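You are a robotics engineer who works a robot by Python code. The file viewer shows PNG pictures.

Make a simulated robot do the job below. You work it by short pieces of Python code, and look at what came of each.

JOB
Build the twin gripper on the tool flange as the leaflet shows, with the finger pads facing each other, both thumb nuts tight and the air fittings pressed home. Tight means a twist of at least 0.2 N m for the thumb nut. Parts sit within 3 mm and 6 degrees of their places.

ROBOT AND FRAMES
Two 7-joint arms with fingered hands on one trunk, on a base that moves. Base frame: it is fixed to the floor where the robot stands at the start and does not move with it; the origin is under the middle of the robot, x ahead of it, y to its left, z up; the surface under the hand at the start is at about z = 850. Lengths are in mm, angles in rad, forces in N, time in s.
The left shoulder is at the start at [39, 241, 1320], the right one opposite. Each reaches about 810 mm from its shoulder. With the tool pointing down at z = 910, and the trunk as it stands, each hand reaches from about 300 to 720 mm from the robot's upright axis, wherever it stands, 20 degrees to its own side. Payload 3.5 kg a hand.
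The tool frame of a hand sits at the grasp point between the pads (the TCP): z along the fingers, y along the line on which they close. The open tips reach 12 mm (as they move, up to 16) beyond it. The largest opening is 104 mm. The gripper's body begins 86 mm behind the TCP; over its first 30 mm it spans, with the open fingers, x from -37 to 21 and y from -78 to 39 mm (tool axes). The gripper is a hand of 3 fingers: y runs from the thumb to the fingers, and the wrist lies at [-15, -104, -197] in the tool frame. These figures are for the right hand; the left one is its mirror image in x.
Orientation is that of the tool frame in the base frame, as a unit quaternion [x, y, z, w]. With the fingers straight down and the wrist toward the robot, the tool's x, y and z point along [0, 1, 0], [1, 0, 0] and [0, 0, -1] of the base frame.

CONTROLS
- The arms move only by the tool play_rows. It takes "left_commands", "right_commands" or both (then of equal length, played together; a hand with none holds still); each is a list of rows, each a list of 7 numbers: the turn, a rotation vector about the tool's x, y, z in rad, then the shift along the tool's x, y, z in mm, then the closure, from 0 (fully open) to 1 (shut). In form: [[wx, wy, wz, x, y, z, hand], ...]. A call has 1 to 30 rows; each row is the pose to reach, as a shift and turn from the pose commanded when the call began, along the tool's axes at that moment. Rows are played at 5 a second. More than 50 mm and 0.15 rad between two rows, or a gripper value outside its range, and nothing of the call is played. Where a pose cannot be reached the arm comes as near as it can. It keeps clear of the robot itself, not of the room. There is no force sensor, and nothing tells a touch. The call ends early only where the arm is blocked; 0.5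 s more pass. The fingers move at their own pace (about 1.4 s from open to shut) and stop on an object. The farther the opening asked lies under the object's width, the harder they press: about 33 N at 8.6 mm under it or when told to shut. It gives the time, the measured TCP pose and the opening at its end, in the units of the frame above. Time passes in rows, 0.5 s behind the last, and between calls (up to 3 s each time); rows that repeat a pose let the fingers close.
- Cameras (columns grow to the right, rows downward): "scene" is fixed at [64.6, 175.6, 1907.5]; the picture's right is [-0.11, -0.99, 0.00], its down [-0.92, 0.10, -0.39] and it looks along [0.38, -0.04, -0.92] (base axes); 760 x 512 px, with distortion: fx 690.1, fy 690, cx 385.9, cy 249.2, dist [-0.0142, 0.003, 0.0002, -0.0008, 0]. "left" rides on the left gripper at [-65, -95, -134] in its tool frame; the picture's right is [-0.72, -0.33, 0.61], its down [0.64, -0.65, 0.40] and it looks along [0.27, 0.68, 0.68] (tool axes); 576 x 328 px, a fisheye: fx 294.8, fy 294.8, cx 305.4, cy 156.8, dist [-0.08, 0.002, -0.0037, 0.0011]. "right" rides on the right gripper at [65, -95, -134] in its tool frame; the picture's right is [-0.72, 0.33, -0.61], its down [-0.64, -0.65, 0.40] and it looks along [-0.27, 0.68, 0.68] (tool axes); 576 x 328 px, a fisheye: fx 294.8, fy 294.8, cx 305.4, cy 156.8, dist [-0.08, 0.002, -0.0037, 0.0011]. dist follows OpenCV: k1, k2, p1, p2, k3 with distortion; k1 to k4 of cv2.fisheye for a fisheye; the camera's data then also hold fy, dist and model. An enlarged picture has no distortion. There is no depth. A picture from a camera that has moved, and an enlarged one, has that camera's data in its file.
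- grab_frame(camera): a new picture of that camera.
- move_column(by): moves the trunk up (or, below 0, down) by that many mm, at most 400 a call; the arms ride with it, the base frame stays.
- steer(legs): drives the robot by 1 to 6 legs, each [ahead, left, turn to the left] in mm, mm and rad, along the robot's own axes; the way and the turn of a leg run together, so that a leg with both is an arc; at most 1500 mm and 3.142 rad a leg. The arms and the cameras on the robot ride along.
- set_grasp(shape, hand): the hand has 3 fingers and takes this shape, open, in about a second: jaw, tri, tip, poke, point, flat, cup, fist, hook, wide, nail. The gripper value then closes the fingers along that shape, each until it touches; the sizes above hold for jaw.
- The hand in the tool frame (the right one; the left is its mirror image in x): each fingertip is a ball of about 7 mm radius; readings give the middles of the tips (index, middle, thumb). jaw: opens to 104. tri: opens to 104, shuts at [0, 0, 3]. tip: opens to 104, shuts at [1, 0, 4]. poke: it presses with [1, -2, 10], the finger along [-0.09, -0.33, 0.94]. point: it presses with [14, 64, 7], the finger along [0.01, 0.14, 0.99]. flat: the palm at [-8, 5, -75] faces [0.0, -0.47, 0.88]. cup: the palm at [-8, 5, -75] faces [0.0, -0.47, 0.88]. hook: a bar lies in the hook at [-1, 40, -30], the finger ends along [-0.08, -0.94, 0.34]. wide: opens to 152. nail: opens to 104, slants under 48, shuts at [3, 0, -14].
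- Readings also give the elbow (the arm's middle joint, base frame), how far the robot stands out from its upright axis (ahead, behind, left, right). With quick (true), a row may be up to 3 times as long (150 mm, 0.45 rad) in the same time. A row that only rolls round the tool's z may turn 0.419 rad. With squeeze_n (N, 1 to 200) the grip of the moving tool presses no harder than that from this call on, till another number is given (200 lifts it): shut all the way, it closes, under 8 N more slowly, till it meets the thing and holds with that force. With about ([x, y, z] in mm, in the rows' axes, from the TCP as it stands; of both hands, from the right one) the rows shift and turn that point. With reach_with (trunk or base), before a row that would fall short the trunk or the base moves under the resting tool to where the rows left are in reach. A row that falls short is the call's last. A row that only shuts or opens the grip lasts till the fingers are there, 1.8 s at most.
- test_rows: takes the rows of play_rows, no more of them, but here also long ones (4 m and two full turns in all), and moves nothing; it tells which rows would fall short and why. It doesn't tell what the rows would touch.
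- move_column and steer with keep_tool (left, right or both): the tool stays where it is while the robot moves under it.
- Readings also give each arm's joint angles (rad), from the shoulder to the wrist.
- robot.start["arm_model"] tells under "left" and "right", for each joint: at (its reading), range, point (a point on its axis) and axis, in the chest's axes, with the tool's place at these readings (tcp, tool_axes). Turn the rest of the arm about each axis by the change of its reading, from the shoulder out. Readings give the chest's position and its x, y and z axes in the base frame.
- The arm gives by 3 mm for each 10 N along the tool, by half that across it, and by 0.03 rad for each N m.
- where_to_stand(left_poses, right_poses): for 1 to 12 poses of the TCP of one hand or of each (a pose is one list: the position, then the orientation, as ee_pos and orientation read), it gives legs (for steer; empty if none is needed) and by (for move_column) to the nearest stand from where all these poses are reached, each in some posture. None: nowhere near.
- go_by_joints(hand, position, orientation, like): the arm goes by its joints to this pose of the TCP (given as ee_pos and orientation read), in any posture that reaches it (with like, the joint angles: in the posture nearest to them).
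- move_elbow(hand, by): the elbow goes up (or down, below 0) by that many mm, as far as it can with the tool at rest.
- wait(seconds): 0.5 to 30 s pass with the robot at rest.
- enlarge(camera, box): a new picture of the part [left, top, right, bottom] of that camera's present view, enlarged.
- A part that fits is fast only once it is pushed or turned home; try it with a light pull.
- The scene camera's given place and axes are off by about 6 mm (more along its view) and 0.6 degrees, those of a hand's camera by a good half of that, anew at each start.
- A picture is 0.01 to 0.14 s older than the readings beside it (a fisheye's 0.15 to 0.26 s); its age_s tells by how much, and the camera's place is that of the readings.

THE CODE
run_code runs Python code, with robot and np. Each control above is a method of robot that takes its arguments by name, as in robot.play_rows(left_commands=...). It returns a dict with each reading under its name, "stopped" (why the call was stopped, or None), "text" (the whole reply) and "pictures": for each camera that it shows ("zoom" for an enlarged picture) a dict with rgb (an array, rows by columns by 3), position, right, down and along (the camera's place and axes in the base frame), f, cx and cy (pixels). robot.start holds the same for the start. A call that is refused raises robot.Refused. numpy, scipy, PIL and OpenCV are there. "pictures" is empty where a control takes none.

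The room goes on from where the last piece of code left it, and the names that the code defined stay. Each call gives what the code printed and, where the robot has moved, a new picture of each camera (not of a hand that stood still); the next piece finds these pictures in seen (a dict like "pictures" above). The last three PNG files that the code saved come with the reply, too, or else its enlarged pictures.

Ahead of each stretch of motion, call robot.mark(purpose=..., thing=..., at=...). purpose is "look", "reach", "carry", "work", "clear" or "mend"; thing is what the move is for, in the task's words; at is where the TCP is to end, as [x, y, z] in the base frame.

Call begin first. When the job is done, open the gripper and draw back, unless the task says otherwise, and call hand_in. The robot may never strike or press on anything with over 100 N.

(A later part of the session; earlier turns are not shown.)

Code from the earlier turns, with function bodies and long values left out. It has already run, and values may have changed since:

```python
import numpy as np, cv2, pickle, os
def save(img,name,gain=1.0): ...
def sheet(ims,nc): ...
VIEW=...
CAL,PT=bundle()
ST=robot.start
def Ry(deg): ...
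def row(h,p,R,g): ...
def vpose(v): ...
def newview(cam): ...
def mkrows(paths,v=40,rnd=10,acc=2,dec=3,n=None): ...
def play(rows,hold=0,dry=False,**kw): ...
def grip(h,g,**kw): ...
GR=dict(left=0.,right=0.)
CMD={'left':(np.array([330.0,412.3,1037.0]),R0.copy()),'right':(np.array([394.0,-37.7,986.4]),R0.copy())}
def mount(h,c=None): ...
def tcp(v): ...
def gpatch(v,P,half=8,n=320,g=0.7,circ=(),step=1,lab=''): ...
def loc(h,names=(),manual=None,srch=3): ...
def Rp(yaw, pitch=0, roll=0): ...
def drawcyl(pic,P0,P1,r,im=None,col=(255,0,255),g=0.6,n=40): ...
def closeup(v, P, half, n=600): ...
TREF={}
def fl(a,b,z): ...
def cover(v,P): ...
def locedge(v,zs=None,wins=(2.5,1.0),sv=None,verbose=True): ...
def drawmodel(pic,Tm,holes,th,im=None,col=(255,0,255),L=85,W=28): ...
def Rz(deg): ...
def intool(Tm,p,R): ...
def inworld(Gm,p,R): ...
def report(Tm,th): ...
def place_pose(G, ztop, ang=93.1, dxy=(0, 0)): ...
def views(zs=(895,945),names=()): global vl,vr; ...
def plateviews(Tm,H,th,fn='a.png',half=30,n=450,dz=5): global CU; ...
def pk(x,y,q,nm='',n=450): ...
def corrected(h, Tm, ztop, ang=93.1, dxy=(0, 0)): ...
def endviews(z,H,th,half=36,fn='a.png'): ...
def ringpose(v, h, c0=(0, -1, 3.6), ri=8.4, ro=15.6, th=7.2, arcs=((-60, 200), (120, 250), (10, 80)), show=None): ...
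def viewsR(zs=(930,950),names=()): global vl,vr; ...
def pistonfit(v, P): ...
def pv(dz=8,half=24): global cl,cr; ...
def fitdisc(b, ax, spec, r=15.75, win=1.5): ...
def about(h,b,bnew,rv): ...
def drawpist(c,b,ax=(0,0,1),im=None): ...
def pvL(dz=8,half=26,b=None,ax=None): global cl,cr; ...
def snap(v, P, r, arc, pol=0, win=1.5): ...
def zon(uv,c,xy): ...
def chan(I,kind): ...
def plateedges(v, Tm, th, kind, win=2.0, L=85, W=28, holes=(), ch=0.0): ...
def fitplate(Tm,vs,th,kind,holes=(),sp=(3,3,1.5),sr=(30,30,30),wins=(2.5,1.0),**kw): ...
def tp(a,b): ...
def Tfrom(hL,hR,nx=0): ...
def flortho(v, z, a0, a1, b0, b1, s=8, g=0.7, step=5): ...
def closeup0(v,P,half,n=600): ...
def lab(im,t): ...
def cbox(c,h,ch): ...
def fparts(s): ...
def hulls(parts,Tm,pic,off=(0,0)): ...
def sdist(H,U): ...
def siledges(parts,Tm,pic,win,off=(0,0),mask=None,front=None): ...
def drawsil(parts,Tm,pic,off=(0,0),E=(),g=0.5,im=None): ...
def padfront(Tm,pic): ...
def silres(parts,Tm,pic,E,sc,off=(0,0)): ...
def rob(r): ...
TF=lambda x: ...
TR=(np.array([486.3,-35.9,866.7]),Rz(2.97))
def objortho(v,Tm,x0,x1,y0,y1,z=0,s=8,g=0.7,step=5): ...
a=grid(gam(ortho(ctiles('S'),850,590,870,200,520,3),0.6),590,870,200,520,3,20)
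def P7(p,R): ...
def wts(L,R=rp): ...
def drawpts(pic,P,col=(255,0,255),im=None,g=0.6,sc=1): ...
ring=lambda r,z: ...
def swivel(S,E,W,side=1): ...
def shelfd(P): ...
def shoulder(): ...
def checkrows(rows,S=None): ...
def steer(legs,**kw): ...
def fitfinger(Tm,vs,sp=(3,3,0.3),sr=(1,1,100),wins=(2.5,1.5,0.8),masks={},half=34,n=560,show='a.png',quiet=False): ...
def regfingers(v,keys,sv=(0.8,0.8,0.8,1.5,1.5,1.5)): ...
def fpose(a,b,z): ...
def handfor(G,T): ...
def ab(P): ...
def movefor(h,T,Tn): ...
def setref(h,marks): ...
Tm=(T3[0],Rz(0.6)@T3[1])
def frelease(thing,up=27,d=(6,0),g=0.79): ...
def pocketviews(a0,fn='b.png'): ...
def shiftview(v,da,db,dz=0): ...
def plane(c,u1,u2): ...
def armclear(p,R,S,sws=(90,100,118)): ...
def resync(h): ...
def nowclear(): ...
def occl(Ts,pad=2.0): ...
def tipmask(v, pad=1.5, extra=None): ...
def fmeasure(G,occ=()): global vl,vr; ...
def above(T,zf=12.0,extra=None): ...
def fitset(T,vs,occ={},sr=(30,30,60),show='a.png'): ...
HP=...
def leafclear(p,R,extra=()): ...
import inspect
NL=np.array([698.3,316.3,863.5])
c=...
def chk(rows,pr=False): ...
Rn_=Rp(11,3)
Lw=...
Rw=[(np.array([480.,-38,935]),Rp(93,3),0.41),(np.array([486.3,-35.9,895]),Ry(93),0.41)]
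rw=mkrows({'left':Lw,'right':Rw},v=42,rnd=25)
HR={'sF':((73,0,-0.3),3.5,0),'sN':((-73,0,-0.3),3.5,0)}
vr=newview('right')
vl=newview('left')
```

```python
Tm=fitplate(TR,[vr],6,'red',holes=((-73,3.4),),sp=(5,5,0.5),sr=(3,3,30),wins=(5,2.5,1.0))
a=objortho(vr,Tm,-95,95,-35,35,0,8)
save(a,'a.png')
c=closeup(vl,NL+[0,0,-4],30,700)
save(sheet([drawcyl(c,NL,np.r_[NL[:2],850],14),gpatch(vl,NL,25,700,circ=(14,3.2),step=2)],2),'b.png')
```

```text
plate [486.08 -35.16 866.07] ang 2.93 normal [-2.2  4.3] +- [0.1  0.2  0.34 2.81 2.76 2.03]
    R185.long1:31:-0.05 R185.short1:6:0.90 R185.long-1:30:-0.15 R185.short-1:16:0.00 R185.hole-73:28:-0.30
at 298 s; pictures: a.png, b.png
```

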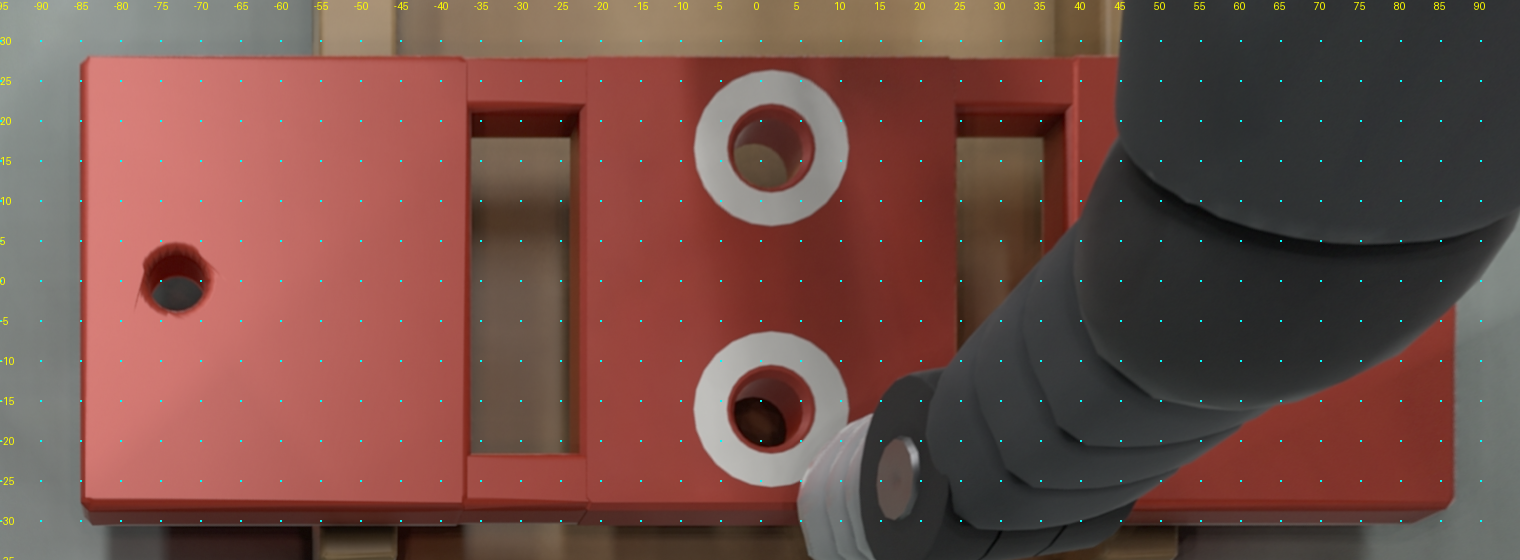

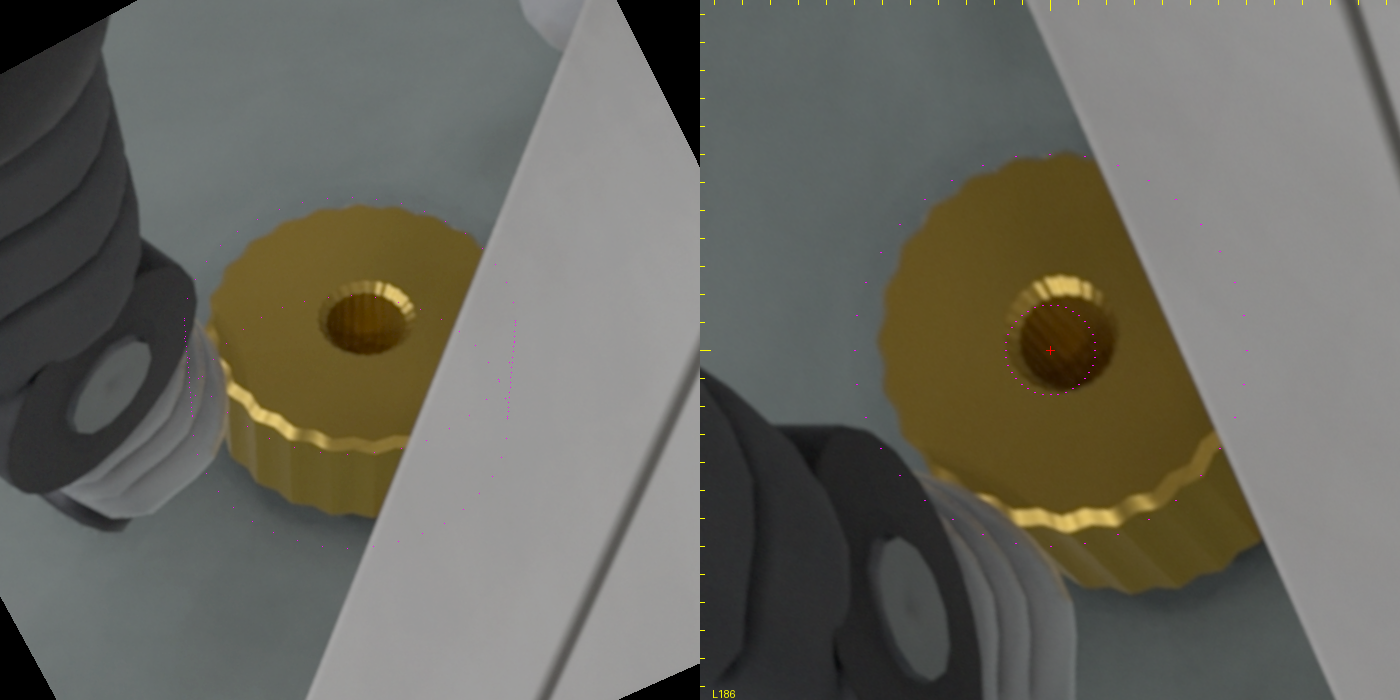

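```python
from scipy.optimize import least_squares
def ray2(v,P): pos,_=vpose(v); d=np.array(P)-pos; return pos,d/np.linalg.norm(d)
def o2w(u,w,Tm,x0=-95,y1=35,s=8,z=0): return Tm[0]+Tm[1]@[x0+u/s,y1-w/s,z]
obs=[((177,279),(-73,0,0)),((771.5,147.5),(0,16,0.2)),((771.5,409),(0,-16,0.2)),((1454,480),None),((81,300),None)]
def f(x):
    R=Rz(x[3]); c=x[:3]; r=[]
    for (u,w),P in obs[:3]:
        pos,d=ray2(vr,o2w(u,w,Tm)); r+=list(np.cross(c+R@P-pos,d)/0.2)
    for (u,w),P,T in (((1454,480),(85,0,-0.8),(0,1,0)),((81,300),(-85,0,-0.8),(0,1,0)),((300,57),(0,27.3,0),(1,0,0)),((800,57),(0,27.3,0),(1,0,0)),((300,524),(0,-28,-5.2),(1,0,0)),((1350,522),(0,-28,-5.2),(1,0,0))):
        pos,d=ray2(vr,o2w(u,w,Tm)); n=np.cross(d,R@T); n/=np.linalg.norm(n); r.append((c+R@P-pos)@n/0.25)
    return r
q=least_squares(f,np.r_[Tm[0],2.95]); print(q.x,q.fun)
TR2=(q.x[:3],Rz(q.x[3]))
# nut
def g2w(u,w,P,half=25,n=700): s=n/(2*half); return np.array([P[0]+half-w/s,P[1]+half-(u-700)/s,P[2]])
top=[(1065,153),(1020,158),(950,190),(905,250),(882,335),(897,415)]; near=[(1030,528),(1110,526),(1180,487),(1220,445)]; bot=[(1135,592),(1200,580),(1255,545),(1085,581)]
def f(x):
    cx,cy,h,r0=x; pos,_=vpose(vl); r=[]
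    for L,z,rr in ((top,850+h,r0-0.6),(near,850+h-0.7,r0),(bot,850.7,r0)):
        for u,w in L:
            d=g2w(u,w,NL)-pos; X=pos+d*(z-pos[2])/d[2]; r.append(np.hypot(X[0]-cx,X[1]-cy)-rr)
    d=g2w(1062,333,NL)-pos; X=pos+d*(850+h-pos[2])/d[2]; r+=[2*(X[0]-cx),2*(X[1]-cy)]
    return r
q=least_squares(f,[699,316,10,13]); print(q.x,q.fun); NLm=q.x
print('tcp',tcp(vl)[0],tcp(vr)[0]); print(PT['nutL'],PT['nutR'])
```

```text
[486.41 -36.51 868.64   3.07] [ 0.26  0.33  0.18 -0.12 -0.07 -0.1  -0.39 -0.01 -0.16 -0.11 -0.17 -0.14 -0.32  0.31  0.45]
[701.09 316.92  10.84  13.73] [ 0.   -0.01  0.1  -0.22 -0.07  0.21  0.28  0.23 -0.18 -0.17  0.01  0.07  0.06 -0.3   0.11 -0.04]
tcp [695.69 316.18 890.29] [487.36 -35.21 895.45]
[698.35 316.33 863.51] [ 563.11 -149.33  863.52]
at 298 s; pictures: none, as the robot has not moved
```

```python
pr=CMD['right'][0]+[-0.95,-1.3,-26.3]; Rr=Ry(93.0)
Rl=CMD['left'][1]; pl=np.array([700.3,316.8,862.2])-0.9*np.r_[Rl[:2,1],0]-0.2*np.array([1,0,0])+(CMD['left'][0]-tcp(vl)[0])*[1,1,0]
print(pl,pr)
rw=mkrows({'left':[(pl+[0,0,14],Rl,0.62),(pl,Rl,0.62)],'right':[(pr+[0,0,14],Rr,0.41),(pr,Rr,0.41)]},v=9,rnd=3,acc=2,dec=2)
print(len(rw['left']),chk(rw['left'])); r=play(rw,dry=True)
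```

```text
[699.53 316.45 862.2 ] [485.35 -37.2  868.7 ]
6 (6, np.float64(566.0), np.float64(575.0), np.float64(95.0), np.float64(35.0))
6 rows: every row is in reach
at 298 s; pictures: scene
```

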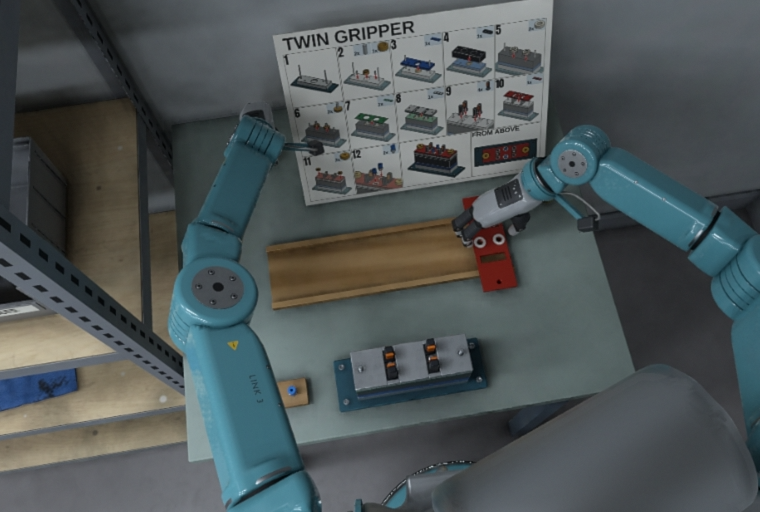

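```python
r=play(rw,hold=1)
vr=newview('right'); vl=newview('left')
p,R=tcp(vr); print('R tcp',p); 
Tm=fitplate((TR2[0]+[0,0,0],TR2[1]),[vr],6,'red',holes=((-73,3.4),),sp=(3,3,2),sr=(3,3,30),wins=(3,1.5,1.0),ch=0.5)
print(intool(Tm,p,R)[0])
tipsR=np.array(ST['right_finger tips'] if 'right_finger tips' in ST else [[9.5,37.3,4.4],[-8.6,36.6,3.8],[0.3,-37.9,2.8]])
print([k for k in ST if 'right' in k])
a=objortho(vr,Tm,-95,95,-45,45,0,8); save(a,'a.png')
pl_,Rl_=tcp(vl); print('L tcp',pl_)
N0=np.array([700.3,316.8,860.8])
c=closeup(vl,N0+[0,0,-4],40,700); c2=closeup(vr,Tm[0],50,700)
save(sheet([drawcyl(c,N0,np.r_[N0[:2],850],13.8),drawmodel(c2,Tm,HR,6)],2),'b.png')
```

```text
t=299.2 left pos [700.8 317.2 862.6] err [1.27 0.75 0.4 ] rot err mrad [ 0.81 -1.56 -0.66] yaw 11.0 gap 39.9 
   tips [[-9.0, 27.2, 3.4], [9.0, 26.9, 3.8], [0.3, -27.6, 2.3]] elbow [318.3, 326.9, 1141.0] q [1.513, 0.318, -1.922, 0.51, 1.421, -0.599, 0.646] chest [11.3, 19.3, 1209.2]
t=299.2 right pos [485.9 -35.  868.9] err [0.55 2.2  0.2 ] rot err mrad [-2.   -0.05 -0.37] yaw 93.0 gap 58.8 
   tips [[9.5, 37.3, 4.4], [-8.6, 36.6, 3.8], [0.3, -37.9, 2.8]] elbow [292.0, -319.7, 1088.2] q [1.25, 0.414, -1.288, 1.255, 1.674, -1.117, -0.963] chest [11.3, 19.3, 1209.2]
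R tcp [485.33 -36.04 868.01]
plate [485.6  -35.62 867.  ] ang 2.86 normal [-5.4  5.1] +- [0.1  0.16 0.21 2.65 2.41 2.04]
    R187.long1:26:-0.05 R187.short1:11:0.05 R187.long-1:27:-0.10 R187.short-1:16:0.00 R187.hole-73:24:-0.40
[-0.28  0.41  1.01]
['right_ee_pos', 'right_orientation', 'right_finger_gap', 'right_shape', 'right_fingertips', 'right_joint angles', 'right_elbow', "right joints allow a turn about the tool's z of"]
L tcp [699.38 317.71 863.13]
at 299 s; pictures: scene, right, left, a.png, b.png
```

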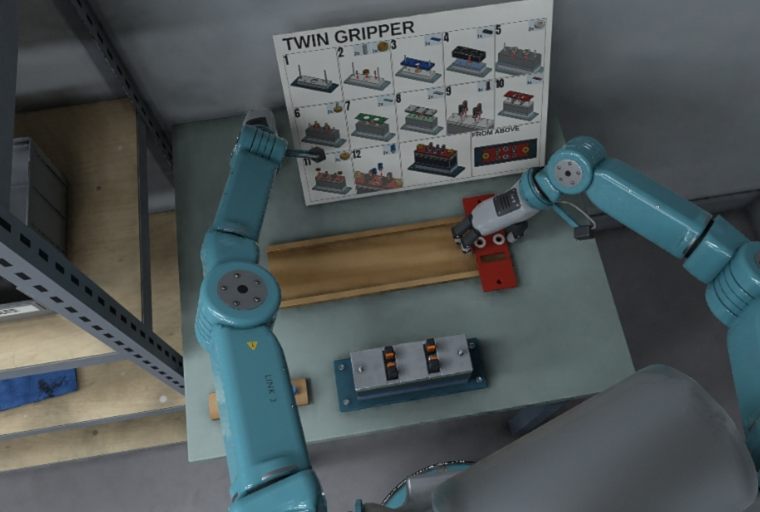

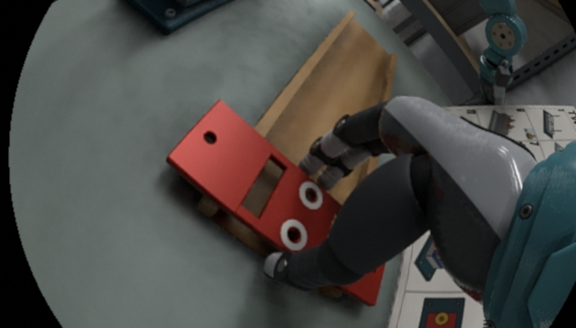

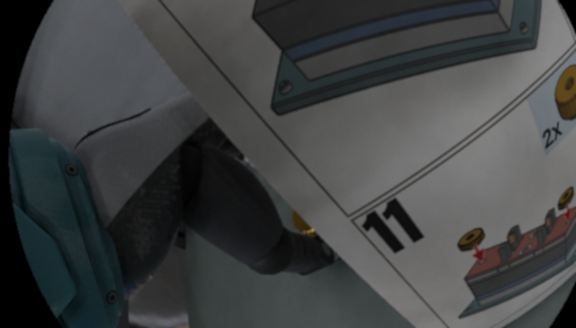

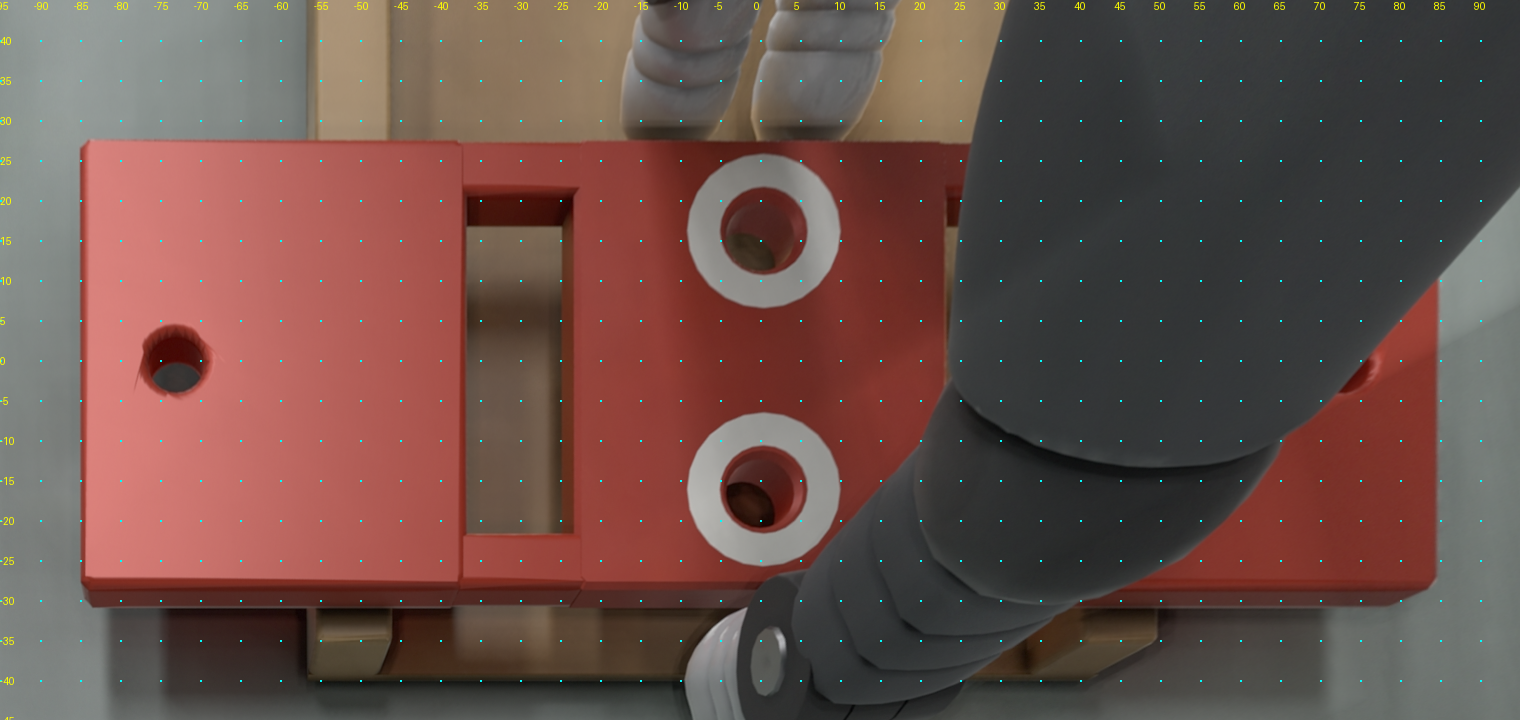

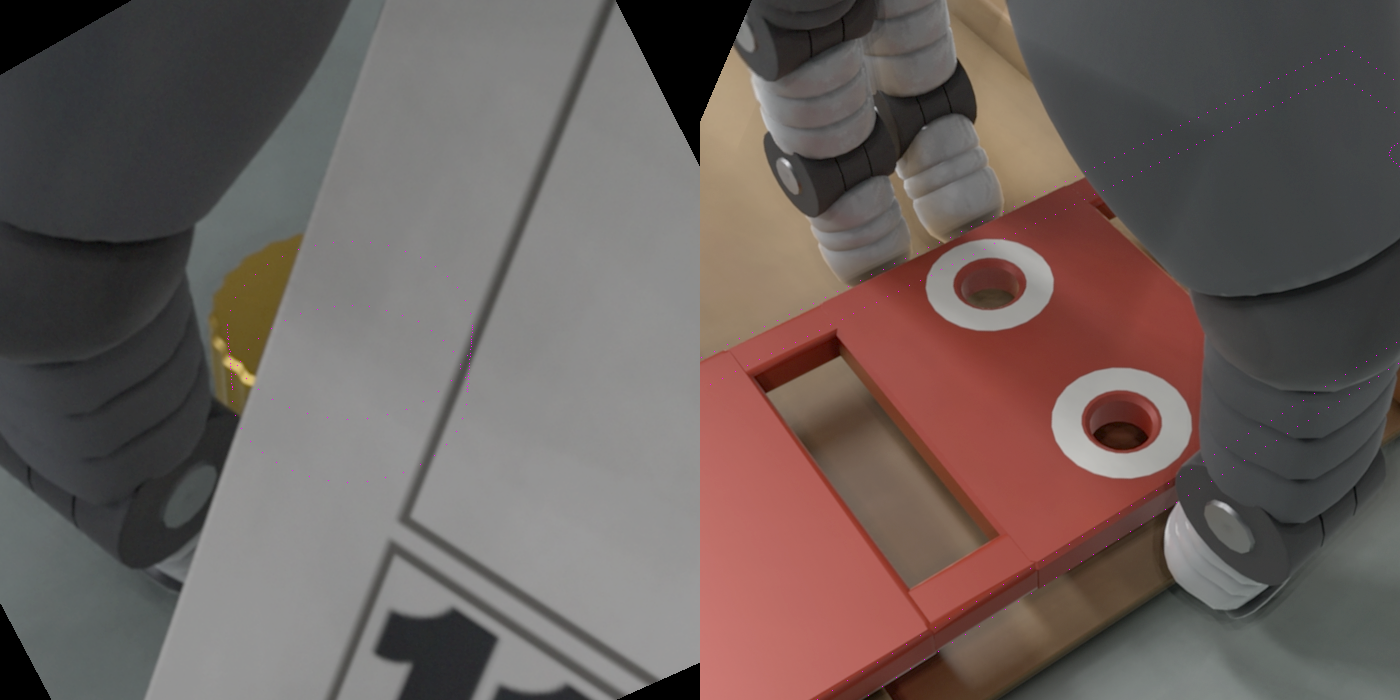

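```python
pl,Rl=CMD['left']; pl=pl+[0,0,-1.2]
play({'left':[(pl,Rl,0.66),(pl,Rl,0.74),(pl,Rl,0.86)]},squeeze_n=8)
grip('right',0.62,squeeze_n=20)
robot.mark(purpose='carry',thing='red cover and thumb nut',at=[282.4,121.8,990.0])
pr,Rr=CMD['right']
play({'left':[(pl+[0,0,4],Rl,0.86),(pl+[-2,0,14],Rl,0.86),(pl+[-6,0,24],Rl,0.86)],'right':[(pr+[0,0,4],Rr,0.62),(pr+[0,0,14],Rr,0.62),(pr+[0,0,24],Rr,0.62)]},hold=1)
vr=newview('right'); vl=newview('left')
G0=(np.array([-0.28,0.41,1.0]),intool(Tm,p,R)[1]); p,R=tcp(vr)
Tm=fitplate(inworld(G0,p,R),[vr],6,'red',holes=((-73,3.4),),sp=(3,3,2),sr=(40,40,40),wins=(3,1.5,1.0),ch=0.5)
Gr=intool(Tm,p,R); print(Gr)
pl_,Rl_=tcp(vl); N0=pl_+Rl_@[0,0.9,1.3]
c=closeup(vl,N0+[0,0,-4],35,700); c2=closeup(vr,Tm[0],100,700)
save(sheet([drawcyl(c,N0,N0-[0,0,10.8],13.8),drawmodel(c2,Tm,HR,6)],2),'b.png')
```

```text
t=300.7 left pos [701.  315.1 863.2] err [ 1.47 -1.35  2.2 ] rot err mrad [ 0.81 -1.56 -0.66] yaw 11.0 gap 24.2 
   tips [[-7.9, 17.7, 3.8], [8.8, 18.9, 4.6], [-1.2, -16.8, 1.8]] elbow [319.7, 323.2, 1142.5] q [1.506, 0.307, -1.913, 0.487, 1.431, -0.597, 0.625] chest [11.2, 19.2, 1209.2]
t=301.9 right pos [485.9 -35.3 869. ] err [0.55 1.9  0.3 ] rot err mrad [-2.   -0.05 -0.37] yaw 93.0 gap 49.1 
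   tips [[8.5, 32.6, 3.4], [-8.5, 32.4, 4.1], [0.1, -33.2, 3.3]] elbow [292.0, -319.7, 1088.2] q [1.25, 0.415, -1.288, 1.255, 1.674, -1.119, -0.963] chest [11.2, 19.1, 1209.2]
t=303.2 left pos [695.5 315.3 885.8] err [ 1.97 -1.15  0.8 ] rot err mrad [ 2.35 -2.84 -0.63] yaw 11.0 gap 23.2 
   tips [[-8.8, 17.8, 2.9], [8.7, 19.2, 4.0], [-1.2, -16.8, 1.8]] elbow [317.7, 350.9, 1165.9] q [1.611, 0.393, -2.025, 0.696, 1.393, -0.618, 0.785] chest [11.6, 19.3, 1209.0]
t=303.2 right pos [485.6 -36.3 891.8] err [ 0.25  0.9  -0.9 ] rot err mrad [-2.   -0.05 -0.37] yaw 93.0 gap 47.9 
   tips [[8.5, 32.6, 3.4], [-8.8, 32.4, 3.2], [0.1, -33.2, 3.3]] elbow [294.5, -324.3, 1101.1] q [1.285, 0.431, -1.274, 1.3, 1.679, -1.15, -0.918] chest [11.6, 19.3, 1209.0]
plate [486.6  -36.16 890.54] ang 2.35 normal [ 1.9 11.3] +- [0.14 0.27 0.4  7.75 5.89 3.63]
    R189.long1:26:0.00 R189.short1:12:0.03 R189.long-1:29:-0.05 R189.short-1:16:0.00 R189.hole-73:27:-0.55
(array([-0.26,  0.21,  1.08]), array([[-1.  , -0.01, -0.  ],
       [-0.01,  1.  ,  0.01],
       [ 0.  ,  0.01, -1.  ]]))
at 303 s; pictures: scene, right, left, b.png
```

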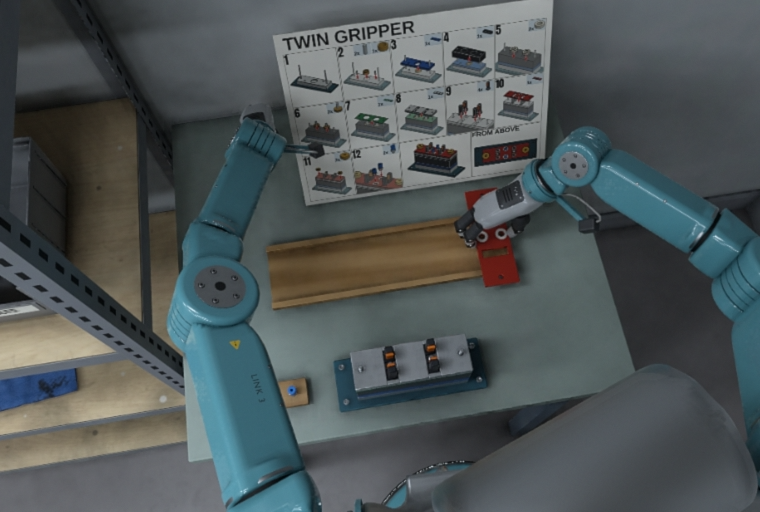

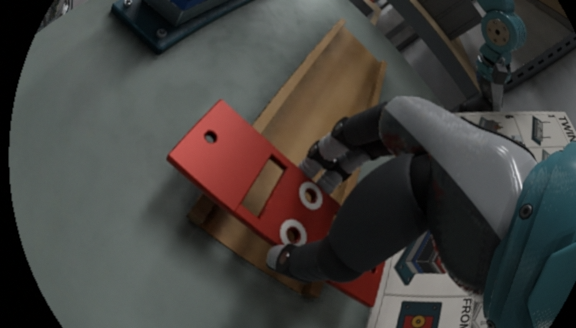

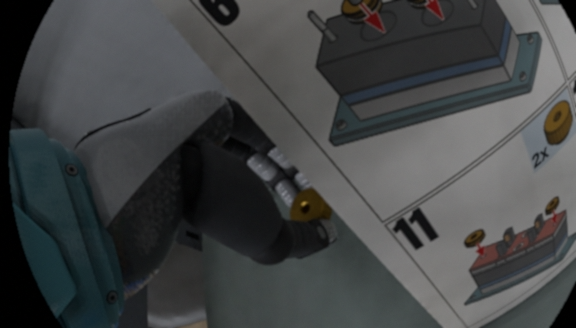

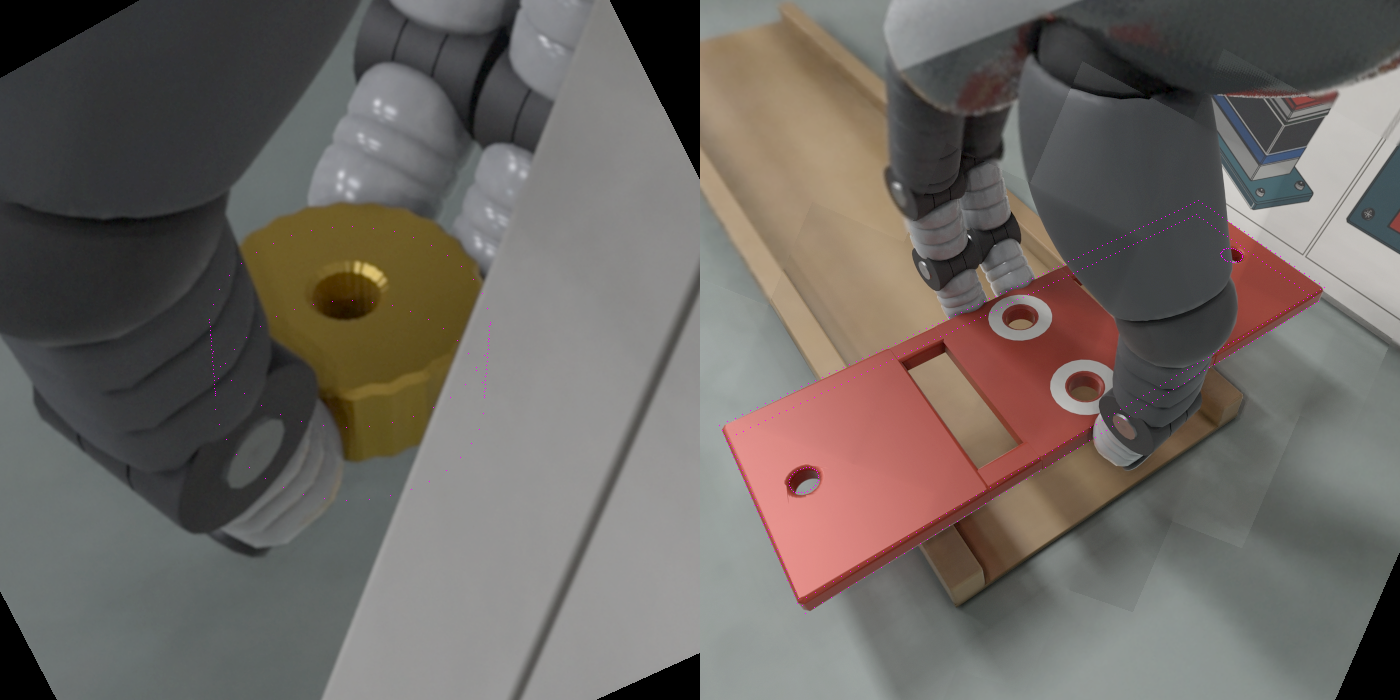

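```python
print(ST["right joints allow a turn about the tool's z of"],ST["left joints allow a turn about the tool's z of"])
def treach(h,poses,D,g=None):
    rows=[row(h,np.array(p)-D,R,GR[h]) for p,R in poses]
    try: r=robot.test_rows(**{h+'_commands':rows})
    except robot.Refused as e: return str(e)
    return r['text']
SL=fl(73.,0.,962.); SR=fl(-73.,0.,962.)
Lp=[(np.array([450,250,1000.]),Ry(0))]+[(SL,Ry(y)) for y in (-32,-10,10,30,50)]+[(fl(0.,-16.,965.),Ry(3)),(fl(0.,16.,965.),Ry(3))]
Rp_=[(np.array([430,0,1000.]),Ry(50)),(fl(0.,0.,990.),Ry(3)),(fl(0.,0.,949.),Ry(3))]+[(SR,Ry(y)) for y in (38,10,-10,-30,-44)]
for D in ([-60,20,0],[-60,20,80],[-90,20,60],[-120,20,40]):
    D=np.array(D,float); print('D',D)
    print(' L',treach('left',Lp,D)[:700]); print(' R',treach('right',Rp_,D)[:700])
```

```text
[3.665, -0.873] [0.175, -0.524]
D [-60.  20.   0.]
 L left hand would fall short: row 2, 3, 4, 5, 6 (row 2: joint 4 at its end (1 is at the shoulder); short by 4.0 mm and 0.0 rad; another posture of the arm reaches the last pose; with reach_with the robot looks for a place from which the rows are in reach)
left fingertips at the last pose, as now bent (base frame): [[377.0, 95.0, 962.0], [377.0, 112.0, 961.0], [342.0, 101.0, 963.0]]
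 R every row is in reach
right fingertips at the last pose, as now bent (base frame): [[377.0, 13.0, 958.0], [364.0, 1.0, 958.0], [324.0, 52.0, 959.0]]
D [-60.  20.  80.]
 L every row is in reach
left fingertips at the last pose, as now bent (base frame): [[377.0, 95.0, 882.0], [378.0, 112.0, 881.0], [342.0, 101.0, 883.0]]
 R every row is in reach
right fingertips at the last pose, as now bent (base frame): [[377.0, 13.0, 878.0], [364.0, 1.0, 878.0], [323.0, 52.0, 879.0]]
D [-90.  20.  60.]
 L every row is in reach
left fingertips at the last pose, as now bent (base frame): [[407.0, 95.0, 902.0], [408.0, 112.0, 901.0], [372.0, 101.0, 903.0]]
 R every row is in reach
right fingertips at the last pose, as now bent (base frame): [[407.0, 13.0, 898.0], [394.0, 1.0, 898.0], [353.0, 52.0, 899.0]]
D [-120.   20.   40.]
 L every row is in reach
left fingertips at the last pose, as now bent (base frame): [[437.0, 95.0, 922.0], [437.0, 112.0, 921.0], [402.0, 101.0, 923.0]]
 R every row is in reach
right fingertips at the last pose, as now bent (base frame): [[437.0, 13.0, 918.0], [424.0, 1.0, 918.0], [384.0, 53.0, 919.0]]
at 303 s; pictures: scene
```

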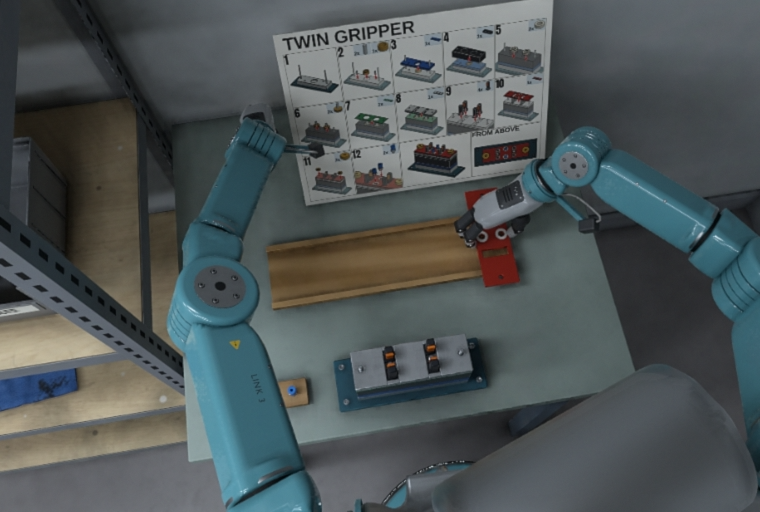

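```python
Lp2=Lp+[(np.array([272,338,930.]),Ry(3)),(np.array([272,338,880.]),Ry(3)),(np.array([272,303,880.]),Ry(3))]
Rp2=Rp_+[(np.array([450,-80,950.]),Ry(3)),(np.array([563,-149,862.]),Ry(3))]
for D in ([-95,0,0],[-95,20,0],[-110,0,0],[-110,20,0],[-110,40,0],[-125,20,0]):
    D=np.array(D,float); print('D',D)
    print(' L',treach('left',Lp2,D).split('\n')[0][:300]); print(' R',treach('right',Rp2,D).split('\n')[0][:300])
```

```text
D [-95.   0.   0.]
 L every row is in reach
 R every row is in reach
D [-95.  20.   0.]
 L every row is in reach
 R every row is in reach
D [-110.    0.    0.]
 L every row is in reach
 R every row is in reach
D [-110.   20.    0.]
 L every row is in reach
 R every row is in reach
D [-110.   40.    0.]
 L every row is in reach
 R every row is in reach
D [-125.   20.    0.]
 L every row is in reach
 R every row is in reach
at 303 s; pictures: scene
```

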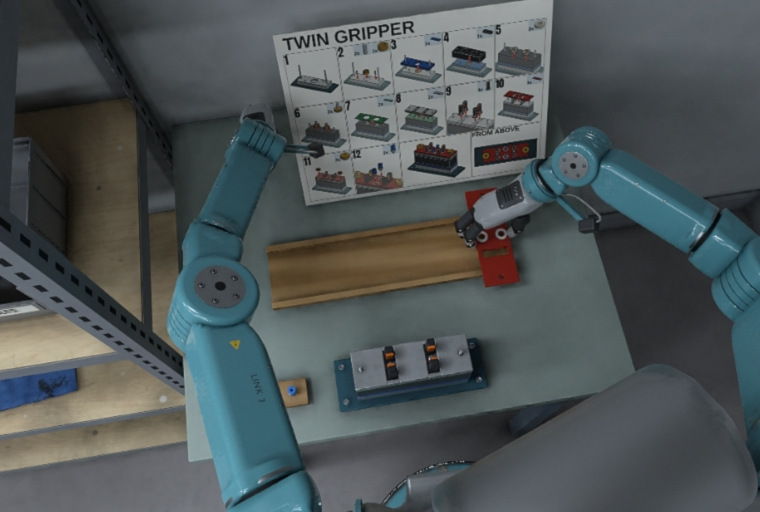

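```python
print(ST['chest axes'])
r=steer([[-105,10,0]])
print(CMD['left'][0],CMD['right'][0]); nowclear(); print(shoulder())
```

```text
[[0.9921, -0.0022, -0.1256], [0.0022, 1.0, 0.0], [0.1256, -0.0003, 0.9921]]
turn 8.937057915858401e-07 chest [-100.0, 29.8, 1208.7] None
t=304.2 left pos [586.4 325.8 887.8] err [ 3.3 -1.4  2.8] rot err mrad [ 2.9  -8.47 -0.64] yaw 11.0 gap 23.2 
   tips [[-8.8, 17.8, 2.9], [8.6, 17.3, 3.9], [-1.2, -16.8, 1.8]] elbow [209.1, 363.2, 1169.3] q [1.609, 0.393, -2.025, 0.696, 1.391, -0.616, 0.787] chest [-100.0, 29.8, 1208.7]
t=304.2 right pos [376.2 -24.8 893.3] err [1.27 1.65 0.6 ] rot err mrad [-1.89 -4.05 -0.37] yaw 93.0 gap 47.7 
   tips [[9.6, 31.6, 4.4], [-8.9, 32.2, 4.0], [-1.5, -33.2, 2.9]] elbow [188.2, -315.9, 1100.0] q [1.283, 0.431, -1.274, 1.302, 1.677, -1.15, -0.918] chest [-100.0, 29.8, 1208.7]
[583.1 327.2 885. ] [374.93 -26.45 892.7 ]
swivel 115 clear (np.float64(564.9182999327087), array([103.]))
[ -79.64  270.26 1206.11]
at 304 s; pictures: scene, right, left
```

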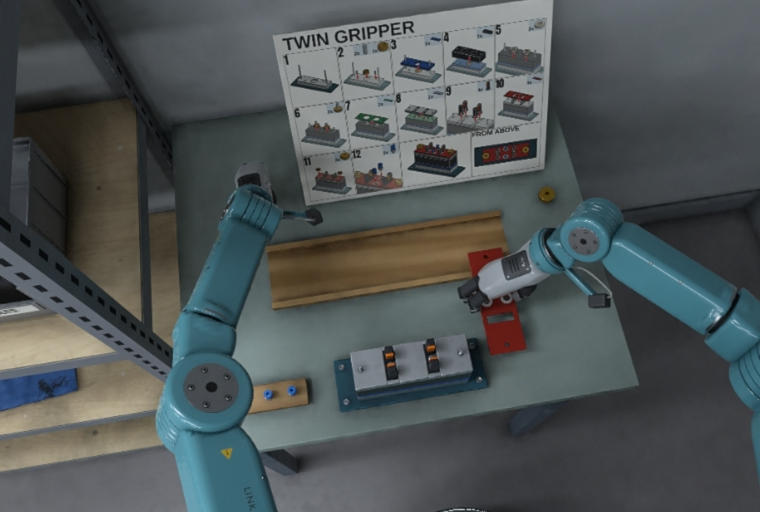

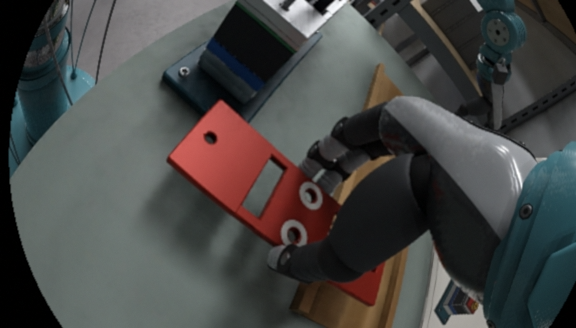

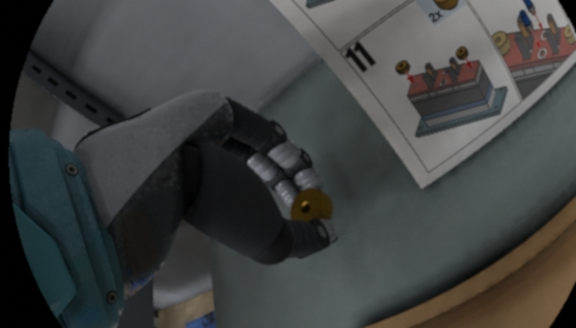

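```python
last={}
for v in VIEW:
    if VIEW[v]['cam'] not in ('left','right'): continue
    try: p,R=tcp(v)
    except Exception as e: continue
    h=VIEW[v]['cam']
    if h=='right' or v==TREF['left'][0]:
        if h in last and np.linalg.norm(last[h]-p)<15: continue
        last[h]=p; print(v,p.round(),'yaw %.0f'%np.degrees(np.arctan2(R[1,1],R[0,1])),'z',R[:,2].round(2),'cam',vpose(v)[0].round())
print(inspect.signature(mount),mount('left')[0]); print(HP)
```

```text
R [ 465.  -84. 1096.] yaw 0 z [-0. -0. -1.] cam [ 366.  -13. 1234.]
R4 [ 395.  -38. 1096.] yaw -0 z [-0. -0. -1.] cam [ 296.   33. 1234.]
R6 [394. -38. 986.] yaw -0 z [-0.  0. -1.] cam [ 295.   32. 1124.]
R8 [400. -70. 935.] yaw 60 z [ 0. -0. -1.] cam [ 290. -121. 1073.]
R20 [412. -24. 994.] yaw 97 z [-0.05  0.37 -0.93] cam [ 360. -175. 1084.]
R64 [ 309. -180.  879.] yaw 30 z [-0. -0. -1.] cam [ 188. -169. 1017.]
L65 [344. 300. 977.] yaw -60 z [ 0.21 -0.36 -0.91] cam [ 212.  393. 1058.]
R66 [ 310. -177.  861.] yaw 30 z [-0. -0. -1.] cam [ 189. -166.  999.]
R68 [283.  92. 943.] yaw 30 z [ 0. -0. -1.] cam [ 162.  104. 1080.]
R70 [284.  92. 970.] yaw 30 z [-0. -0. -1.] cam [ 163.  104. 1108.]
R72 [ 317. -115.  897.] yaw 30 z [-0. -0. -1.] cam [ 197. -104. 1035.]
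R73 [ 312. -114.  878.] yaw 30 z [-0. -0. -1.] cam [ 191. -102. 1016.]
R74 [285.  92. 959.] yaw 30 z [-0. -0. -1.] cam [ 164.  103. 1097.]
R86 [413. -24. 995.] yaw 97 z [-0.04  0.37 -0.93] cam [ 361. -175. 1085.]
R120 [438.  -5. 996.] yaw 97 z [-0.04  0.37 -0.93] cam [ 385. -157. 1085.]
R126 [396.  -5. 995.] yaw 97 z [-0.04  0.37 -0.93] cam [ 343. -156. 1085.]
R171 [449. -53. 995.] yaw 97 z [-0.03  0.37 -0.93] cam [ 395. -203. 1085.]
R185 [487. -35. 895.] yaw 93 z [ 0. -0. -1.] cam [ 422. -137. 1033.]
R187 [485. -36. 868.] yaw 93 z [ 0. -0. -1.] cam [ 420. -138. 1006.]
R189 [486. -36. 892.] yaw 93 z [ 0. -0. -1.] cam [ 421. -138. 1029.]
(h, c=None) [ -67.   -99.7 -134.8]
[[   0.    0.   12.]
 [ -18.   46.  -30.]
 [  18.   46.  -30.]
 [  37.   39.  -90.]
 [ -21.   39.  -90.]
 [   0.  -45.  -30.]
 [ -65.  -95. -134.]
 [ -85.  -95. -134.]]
at 304 s; pictures: none, as the robot has not moved
```

```python
pp,RR=place_pose(Gr,988.5,ang=-86.9); print(pp,np.degrees(np.arctan2(RR[1,1],RR[0,1])),RR[:,2])
pp=pp-np.array([0.7,0.7,0])
Rw=[(np.array([373.,-27,945]),Ry(89)),(np.array([358.,0,1002]),Ry(66)),(np.array([300.,92,1010]),Ry(16)),(pp+[0,0,14],RR),(pp,RR)]
Lw=[(np.array([520.,322,925]),Rp(5,4)),(np.array([420.,305,985]),Rp(-25,12)),(np.array([346.,288,988]),Rp(-60,22))]
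rw=mkrows({'left':Lw,'right':Rw},v=34,rnd=14,dec=3)
print(chk(rw['left'],True))
def stackd(P,top=976):
    Q=np.array([ab(x) for x in P]); d=np.c_[np.abs(Q[:,0])-85,np.abs(Q[:,1])-28,Q[:,2]-top]; return np.linalg.norm(np.maximum(d,0),axis=1).min()
PC=np.array([[x,y,-6] for x in np.linspace(-85,85,9) for y in (-28,0,28)])
for p,R,g in rw['right']:
    c,Rm=inworld(Gr,p,R); print(p.round(),round(np.degrees(np.arctan2(R[1,1],R[0,1]))),round(stackd(c+PC@Rm.T)),round(stackd(p+np.array([[0,45,11],[0,-45,11],[15,35,11],[-15,35,11]])@R.T)))
r=play(rw,dry=True)
```

```text
[282.17 122.05 989.58] 3.6096487499558942 [ 0.01 -0.   -1.  ]
[577. 327. 889.] 10 558 [93. 93. 97.] 52
[560. 325. 900.] 9 538 [81. 80. 85.] 52
[537. 323. 914.] 7 511 [74. 73. 78.] 60
[516. 321. 928.] 3 487 [72. 71. 75.] 78
[498. 318. 938.] -2 467 [72. 71. 74.] 99
[481. 315. 948.] -7 449 [73. 72. 75.] 119
[464. 313. 958.] -12 432 [75. 75. 77.] 140
[447. 310. 969.] -17 416 [78. 78. 79.] 159
[430. 307. 979.] -22 403 [77. 77. 77.] 177
[416. 304. 985.] -27 394 [71. 71. 71.] 195
[405. 302. 986.] -32 391 [64. 64. 64.] 208
[394. 299. 986.] -37 391 [58. 58. 58.] 218
[384. 297. 986.] -42 391 [52. 52. 52.] 229
[373. 294. 987.] -47 393 [46. 46. 46.] 241
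[362. 292. 987.] -52 395 [41. 41. 41.] 252
[353. 290. 988.] -57 398 [37. 37. 37.] 260
[348. 288. 988.] -59 400 [35. 35. 35.] 267
[346. 288. 988.] -60 400 [34. 34. 34.] 270
(18, np.float64(391.0), np.float64(558.0), np.float64(34.0), np.float64(52.0))
[375. -27. 901.] 92 38 53
[374. -27. 926.] 90 35 53
[371. -24. 951.] 86 26 51
[367. -16. 967.] 80 10 47
[363.  -9. 983.] 74 0 45
[359.  -1. 997.] 67 14 45
[ 352.    9. 1003.] 61 20 44
[ 345.   21. 1004.] 55 21 42
[ 338.   32. 1005.] 48 22 40
[ 330.   44. 1006.] 42 23 30
[ 323.   56. 1007.] 36 24 21
[ 316.   67. 1008.] 29 25 21
[ 308.   79. 1009.] 23 26 22
[ 301.   91. 1009.] 17 26 22
[ 292.  105. 1007.] 10 24 22
[ 284.  117. 1002.] 6 19 17
[282. 121. 993.] 4 10 9
[281. 121. 990.] 4 6 7
18 rows: every row is in reach
at 304 s; pictures: scene
```

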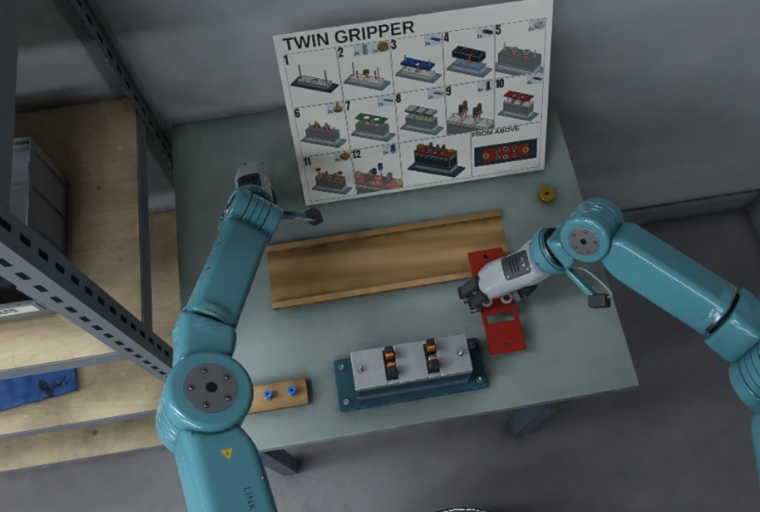

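```python
Rw=[(np.array([374.,-29,972]),Ry(91)),(np.array([362.,-8,1006]),Ry(73)),(np.array([300.,92,1010]),Ry(16)),(pp+[0,0,14],RR),(pp,RR)]
rw=mkrows({'left':Lw,'right':Rw},v=34,rnd=12,dec=3)
cl=[stackd(inworld(Gr,p,R)[0]+PC@inworld(Gr,p,R)[1].T) for p,R,g in rw['right']]; print(np.round(cl),chk(rw['left']))
assert min(cl[:-3])>14
r=play(rw,hold=1); nowclear()
vr,_=loc('right',()); locedge(vr,(947,957)); vl,_=loc('left',()); locedge(vl,(947,957))
```

```text
[39. 39. 38. 28. 14. 20. 23. 24. 24. 25. 25. 26. 26. 26. 26. 24. 20. 11.  6.] (19, np.float64(391.0), np.float64(558.0), np.float64(34.0), np.float64(52.0))
t=308.7 left pos [350.6 286.7 985.9] err [ 4.6 -1.3 -2.1] rot err mrad [-0.55 -3.46  0.5 ] yaw -60.0 gap 22.0 
   tips [[-8.4, 17.7, 4.0], [8.6, 17.3, 3.9], [-1.2, -16.8, 1.8]] elbow [28.2, 554.3, 1196.0] q [1.681, 1.309, -1.801, 1.829, 2.417, -0.562, -1.119] chest [-96.0, 29.4, 1206.9]
t=308.7 right pos [284.5 122.8 988.9] err [ 3.03  1.45 -0.68] rot err mrad [-2.02 -1.09  2.05] yaw 3.6 gap 47.6 
   tips [[9.6, 31.6, 4.4], [-8.9, 32.2, 4.0], [-1.5, -33.2, 2.9]] elbow [221.1, -174.8, 1163.6] q [1.548, -0.028, -1.51, 1.805, 0.789, -1.766, 1.655] chest [-96.0, 29.4, 1206.9]
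swivel 99 clear (np.float64(399.84310832882494), array([33.]))
R191 e [ 1.07  0.72 -1.34  0.02  0.82  1.69] tcp [286.07 121.9  986.58] tcp-cmd [ 4.61  0.55 -3.  ] rot [-5.23  4.37  2.86]
     long1:7:0.09 short1:10:-0.03 long-1:10:-0.02 short-1:1:0.01 stud-1:8:0.35
L192 e [ 0.37  0.66 -1.2   1.89  2.27 -0.49] tcp [349.55 287.34 985.32] tcp-cmd [ 3.55 -0.66 -2.68] rot [ 2.86 -1.84  1.07]
     long1:7:0.06 short1:10:-0.03 long-1:14:0.03 short-1:3:0.15 stud1:10:0.09 stud1:10:0.01 stud-1:3:-0.63
at 309 s; pictures: scene, right, left, 2086_zoom.png, 2087_zoom.png, 2088_zoom.png
```

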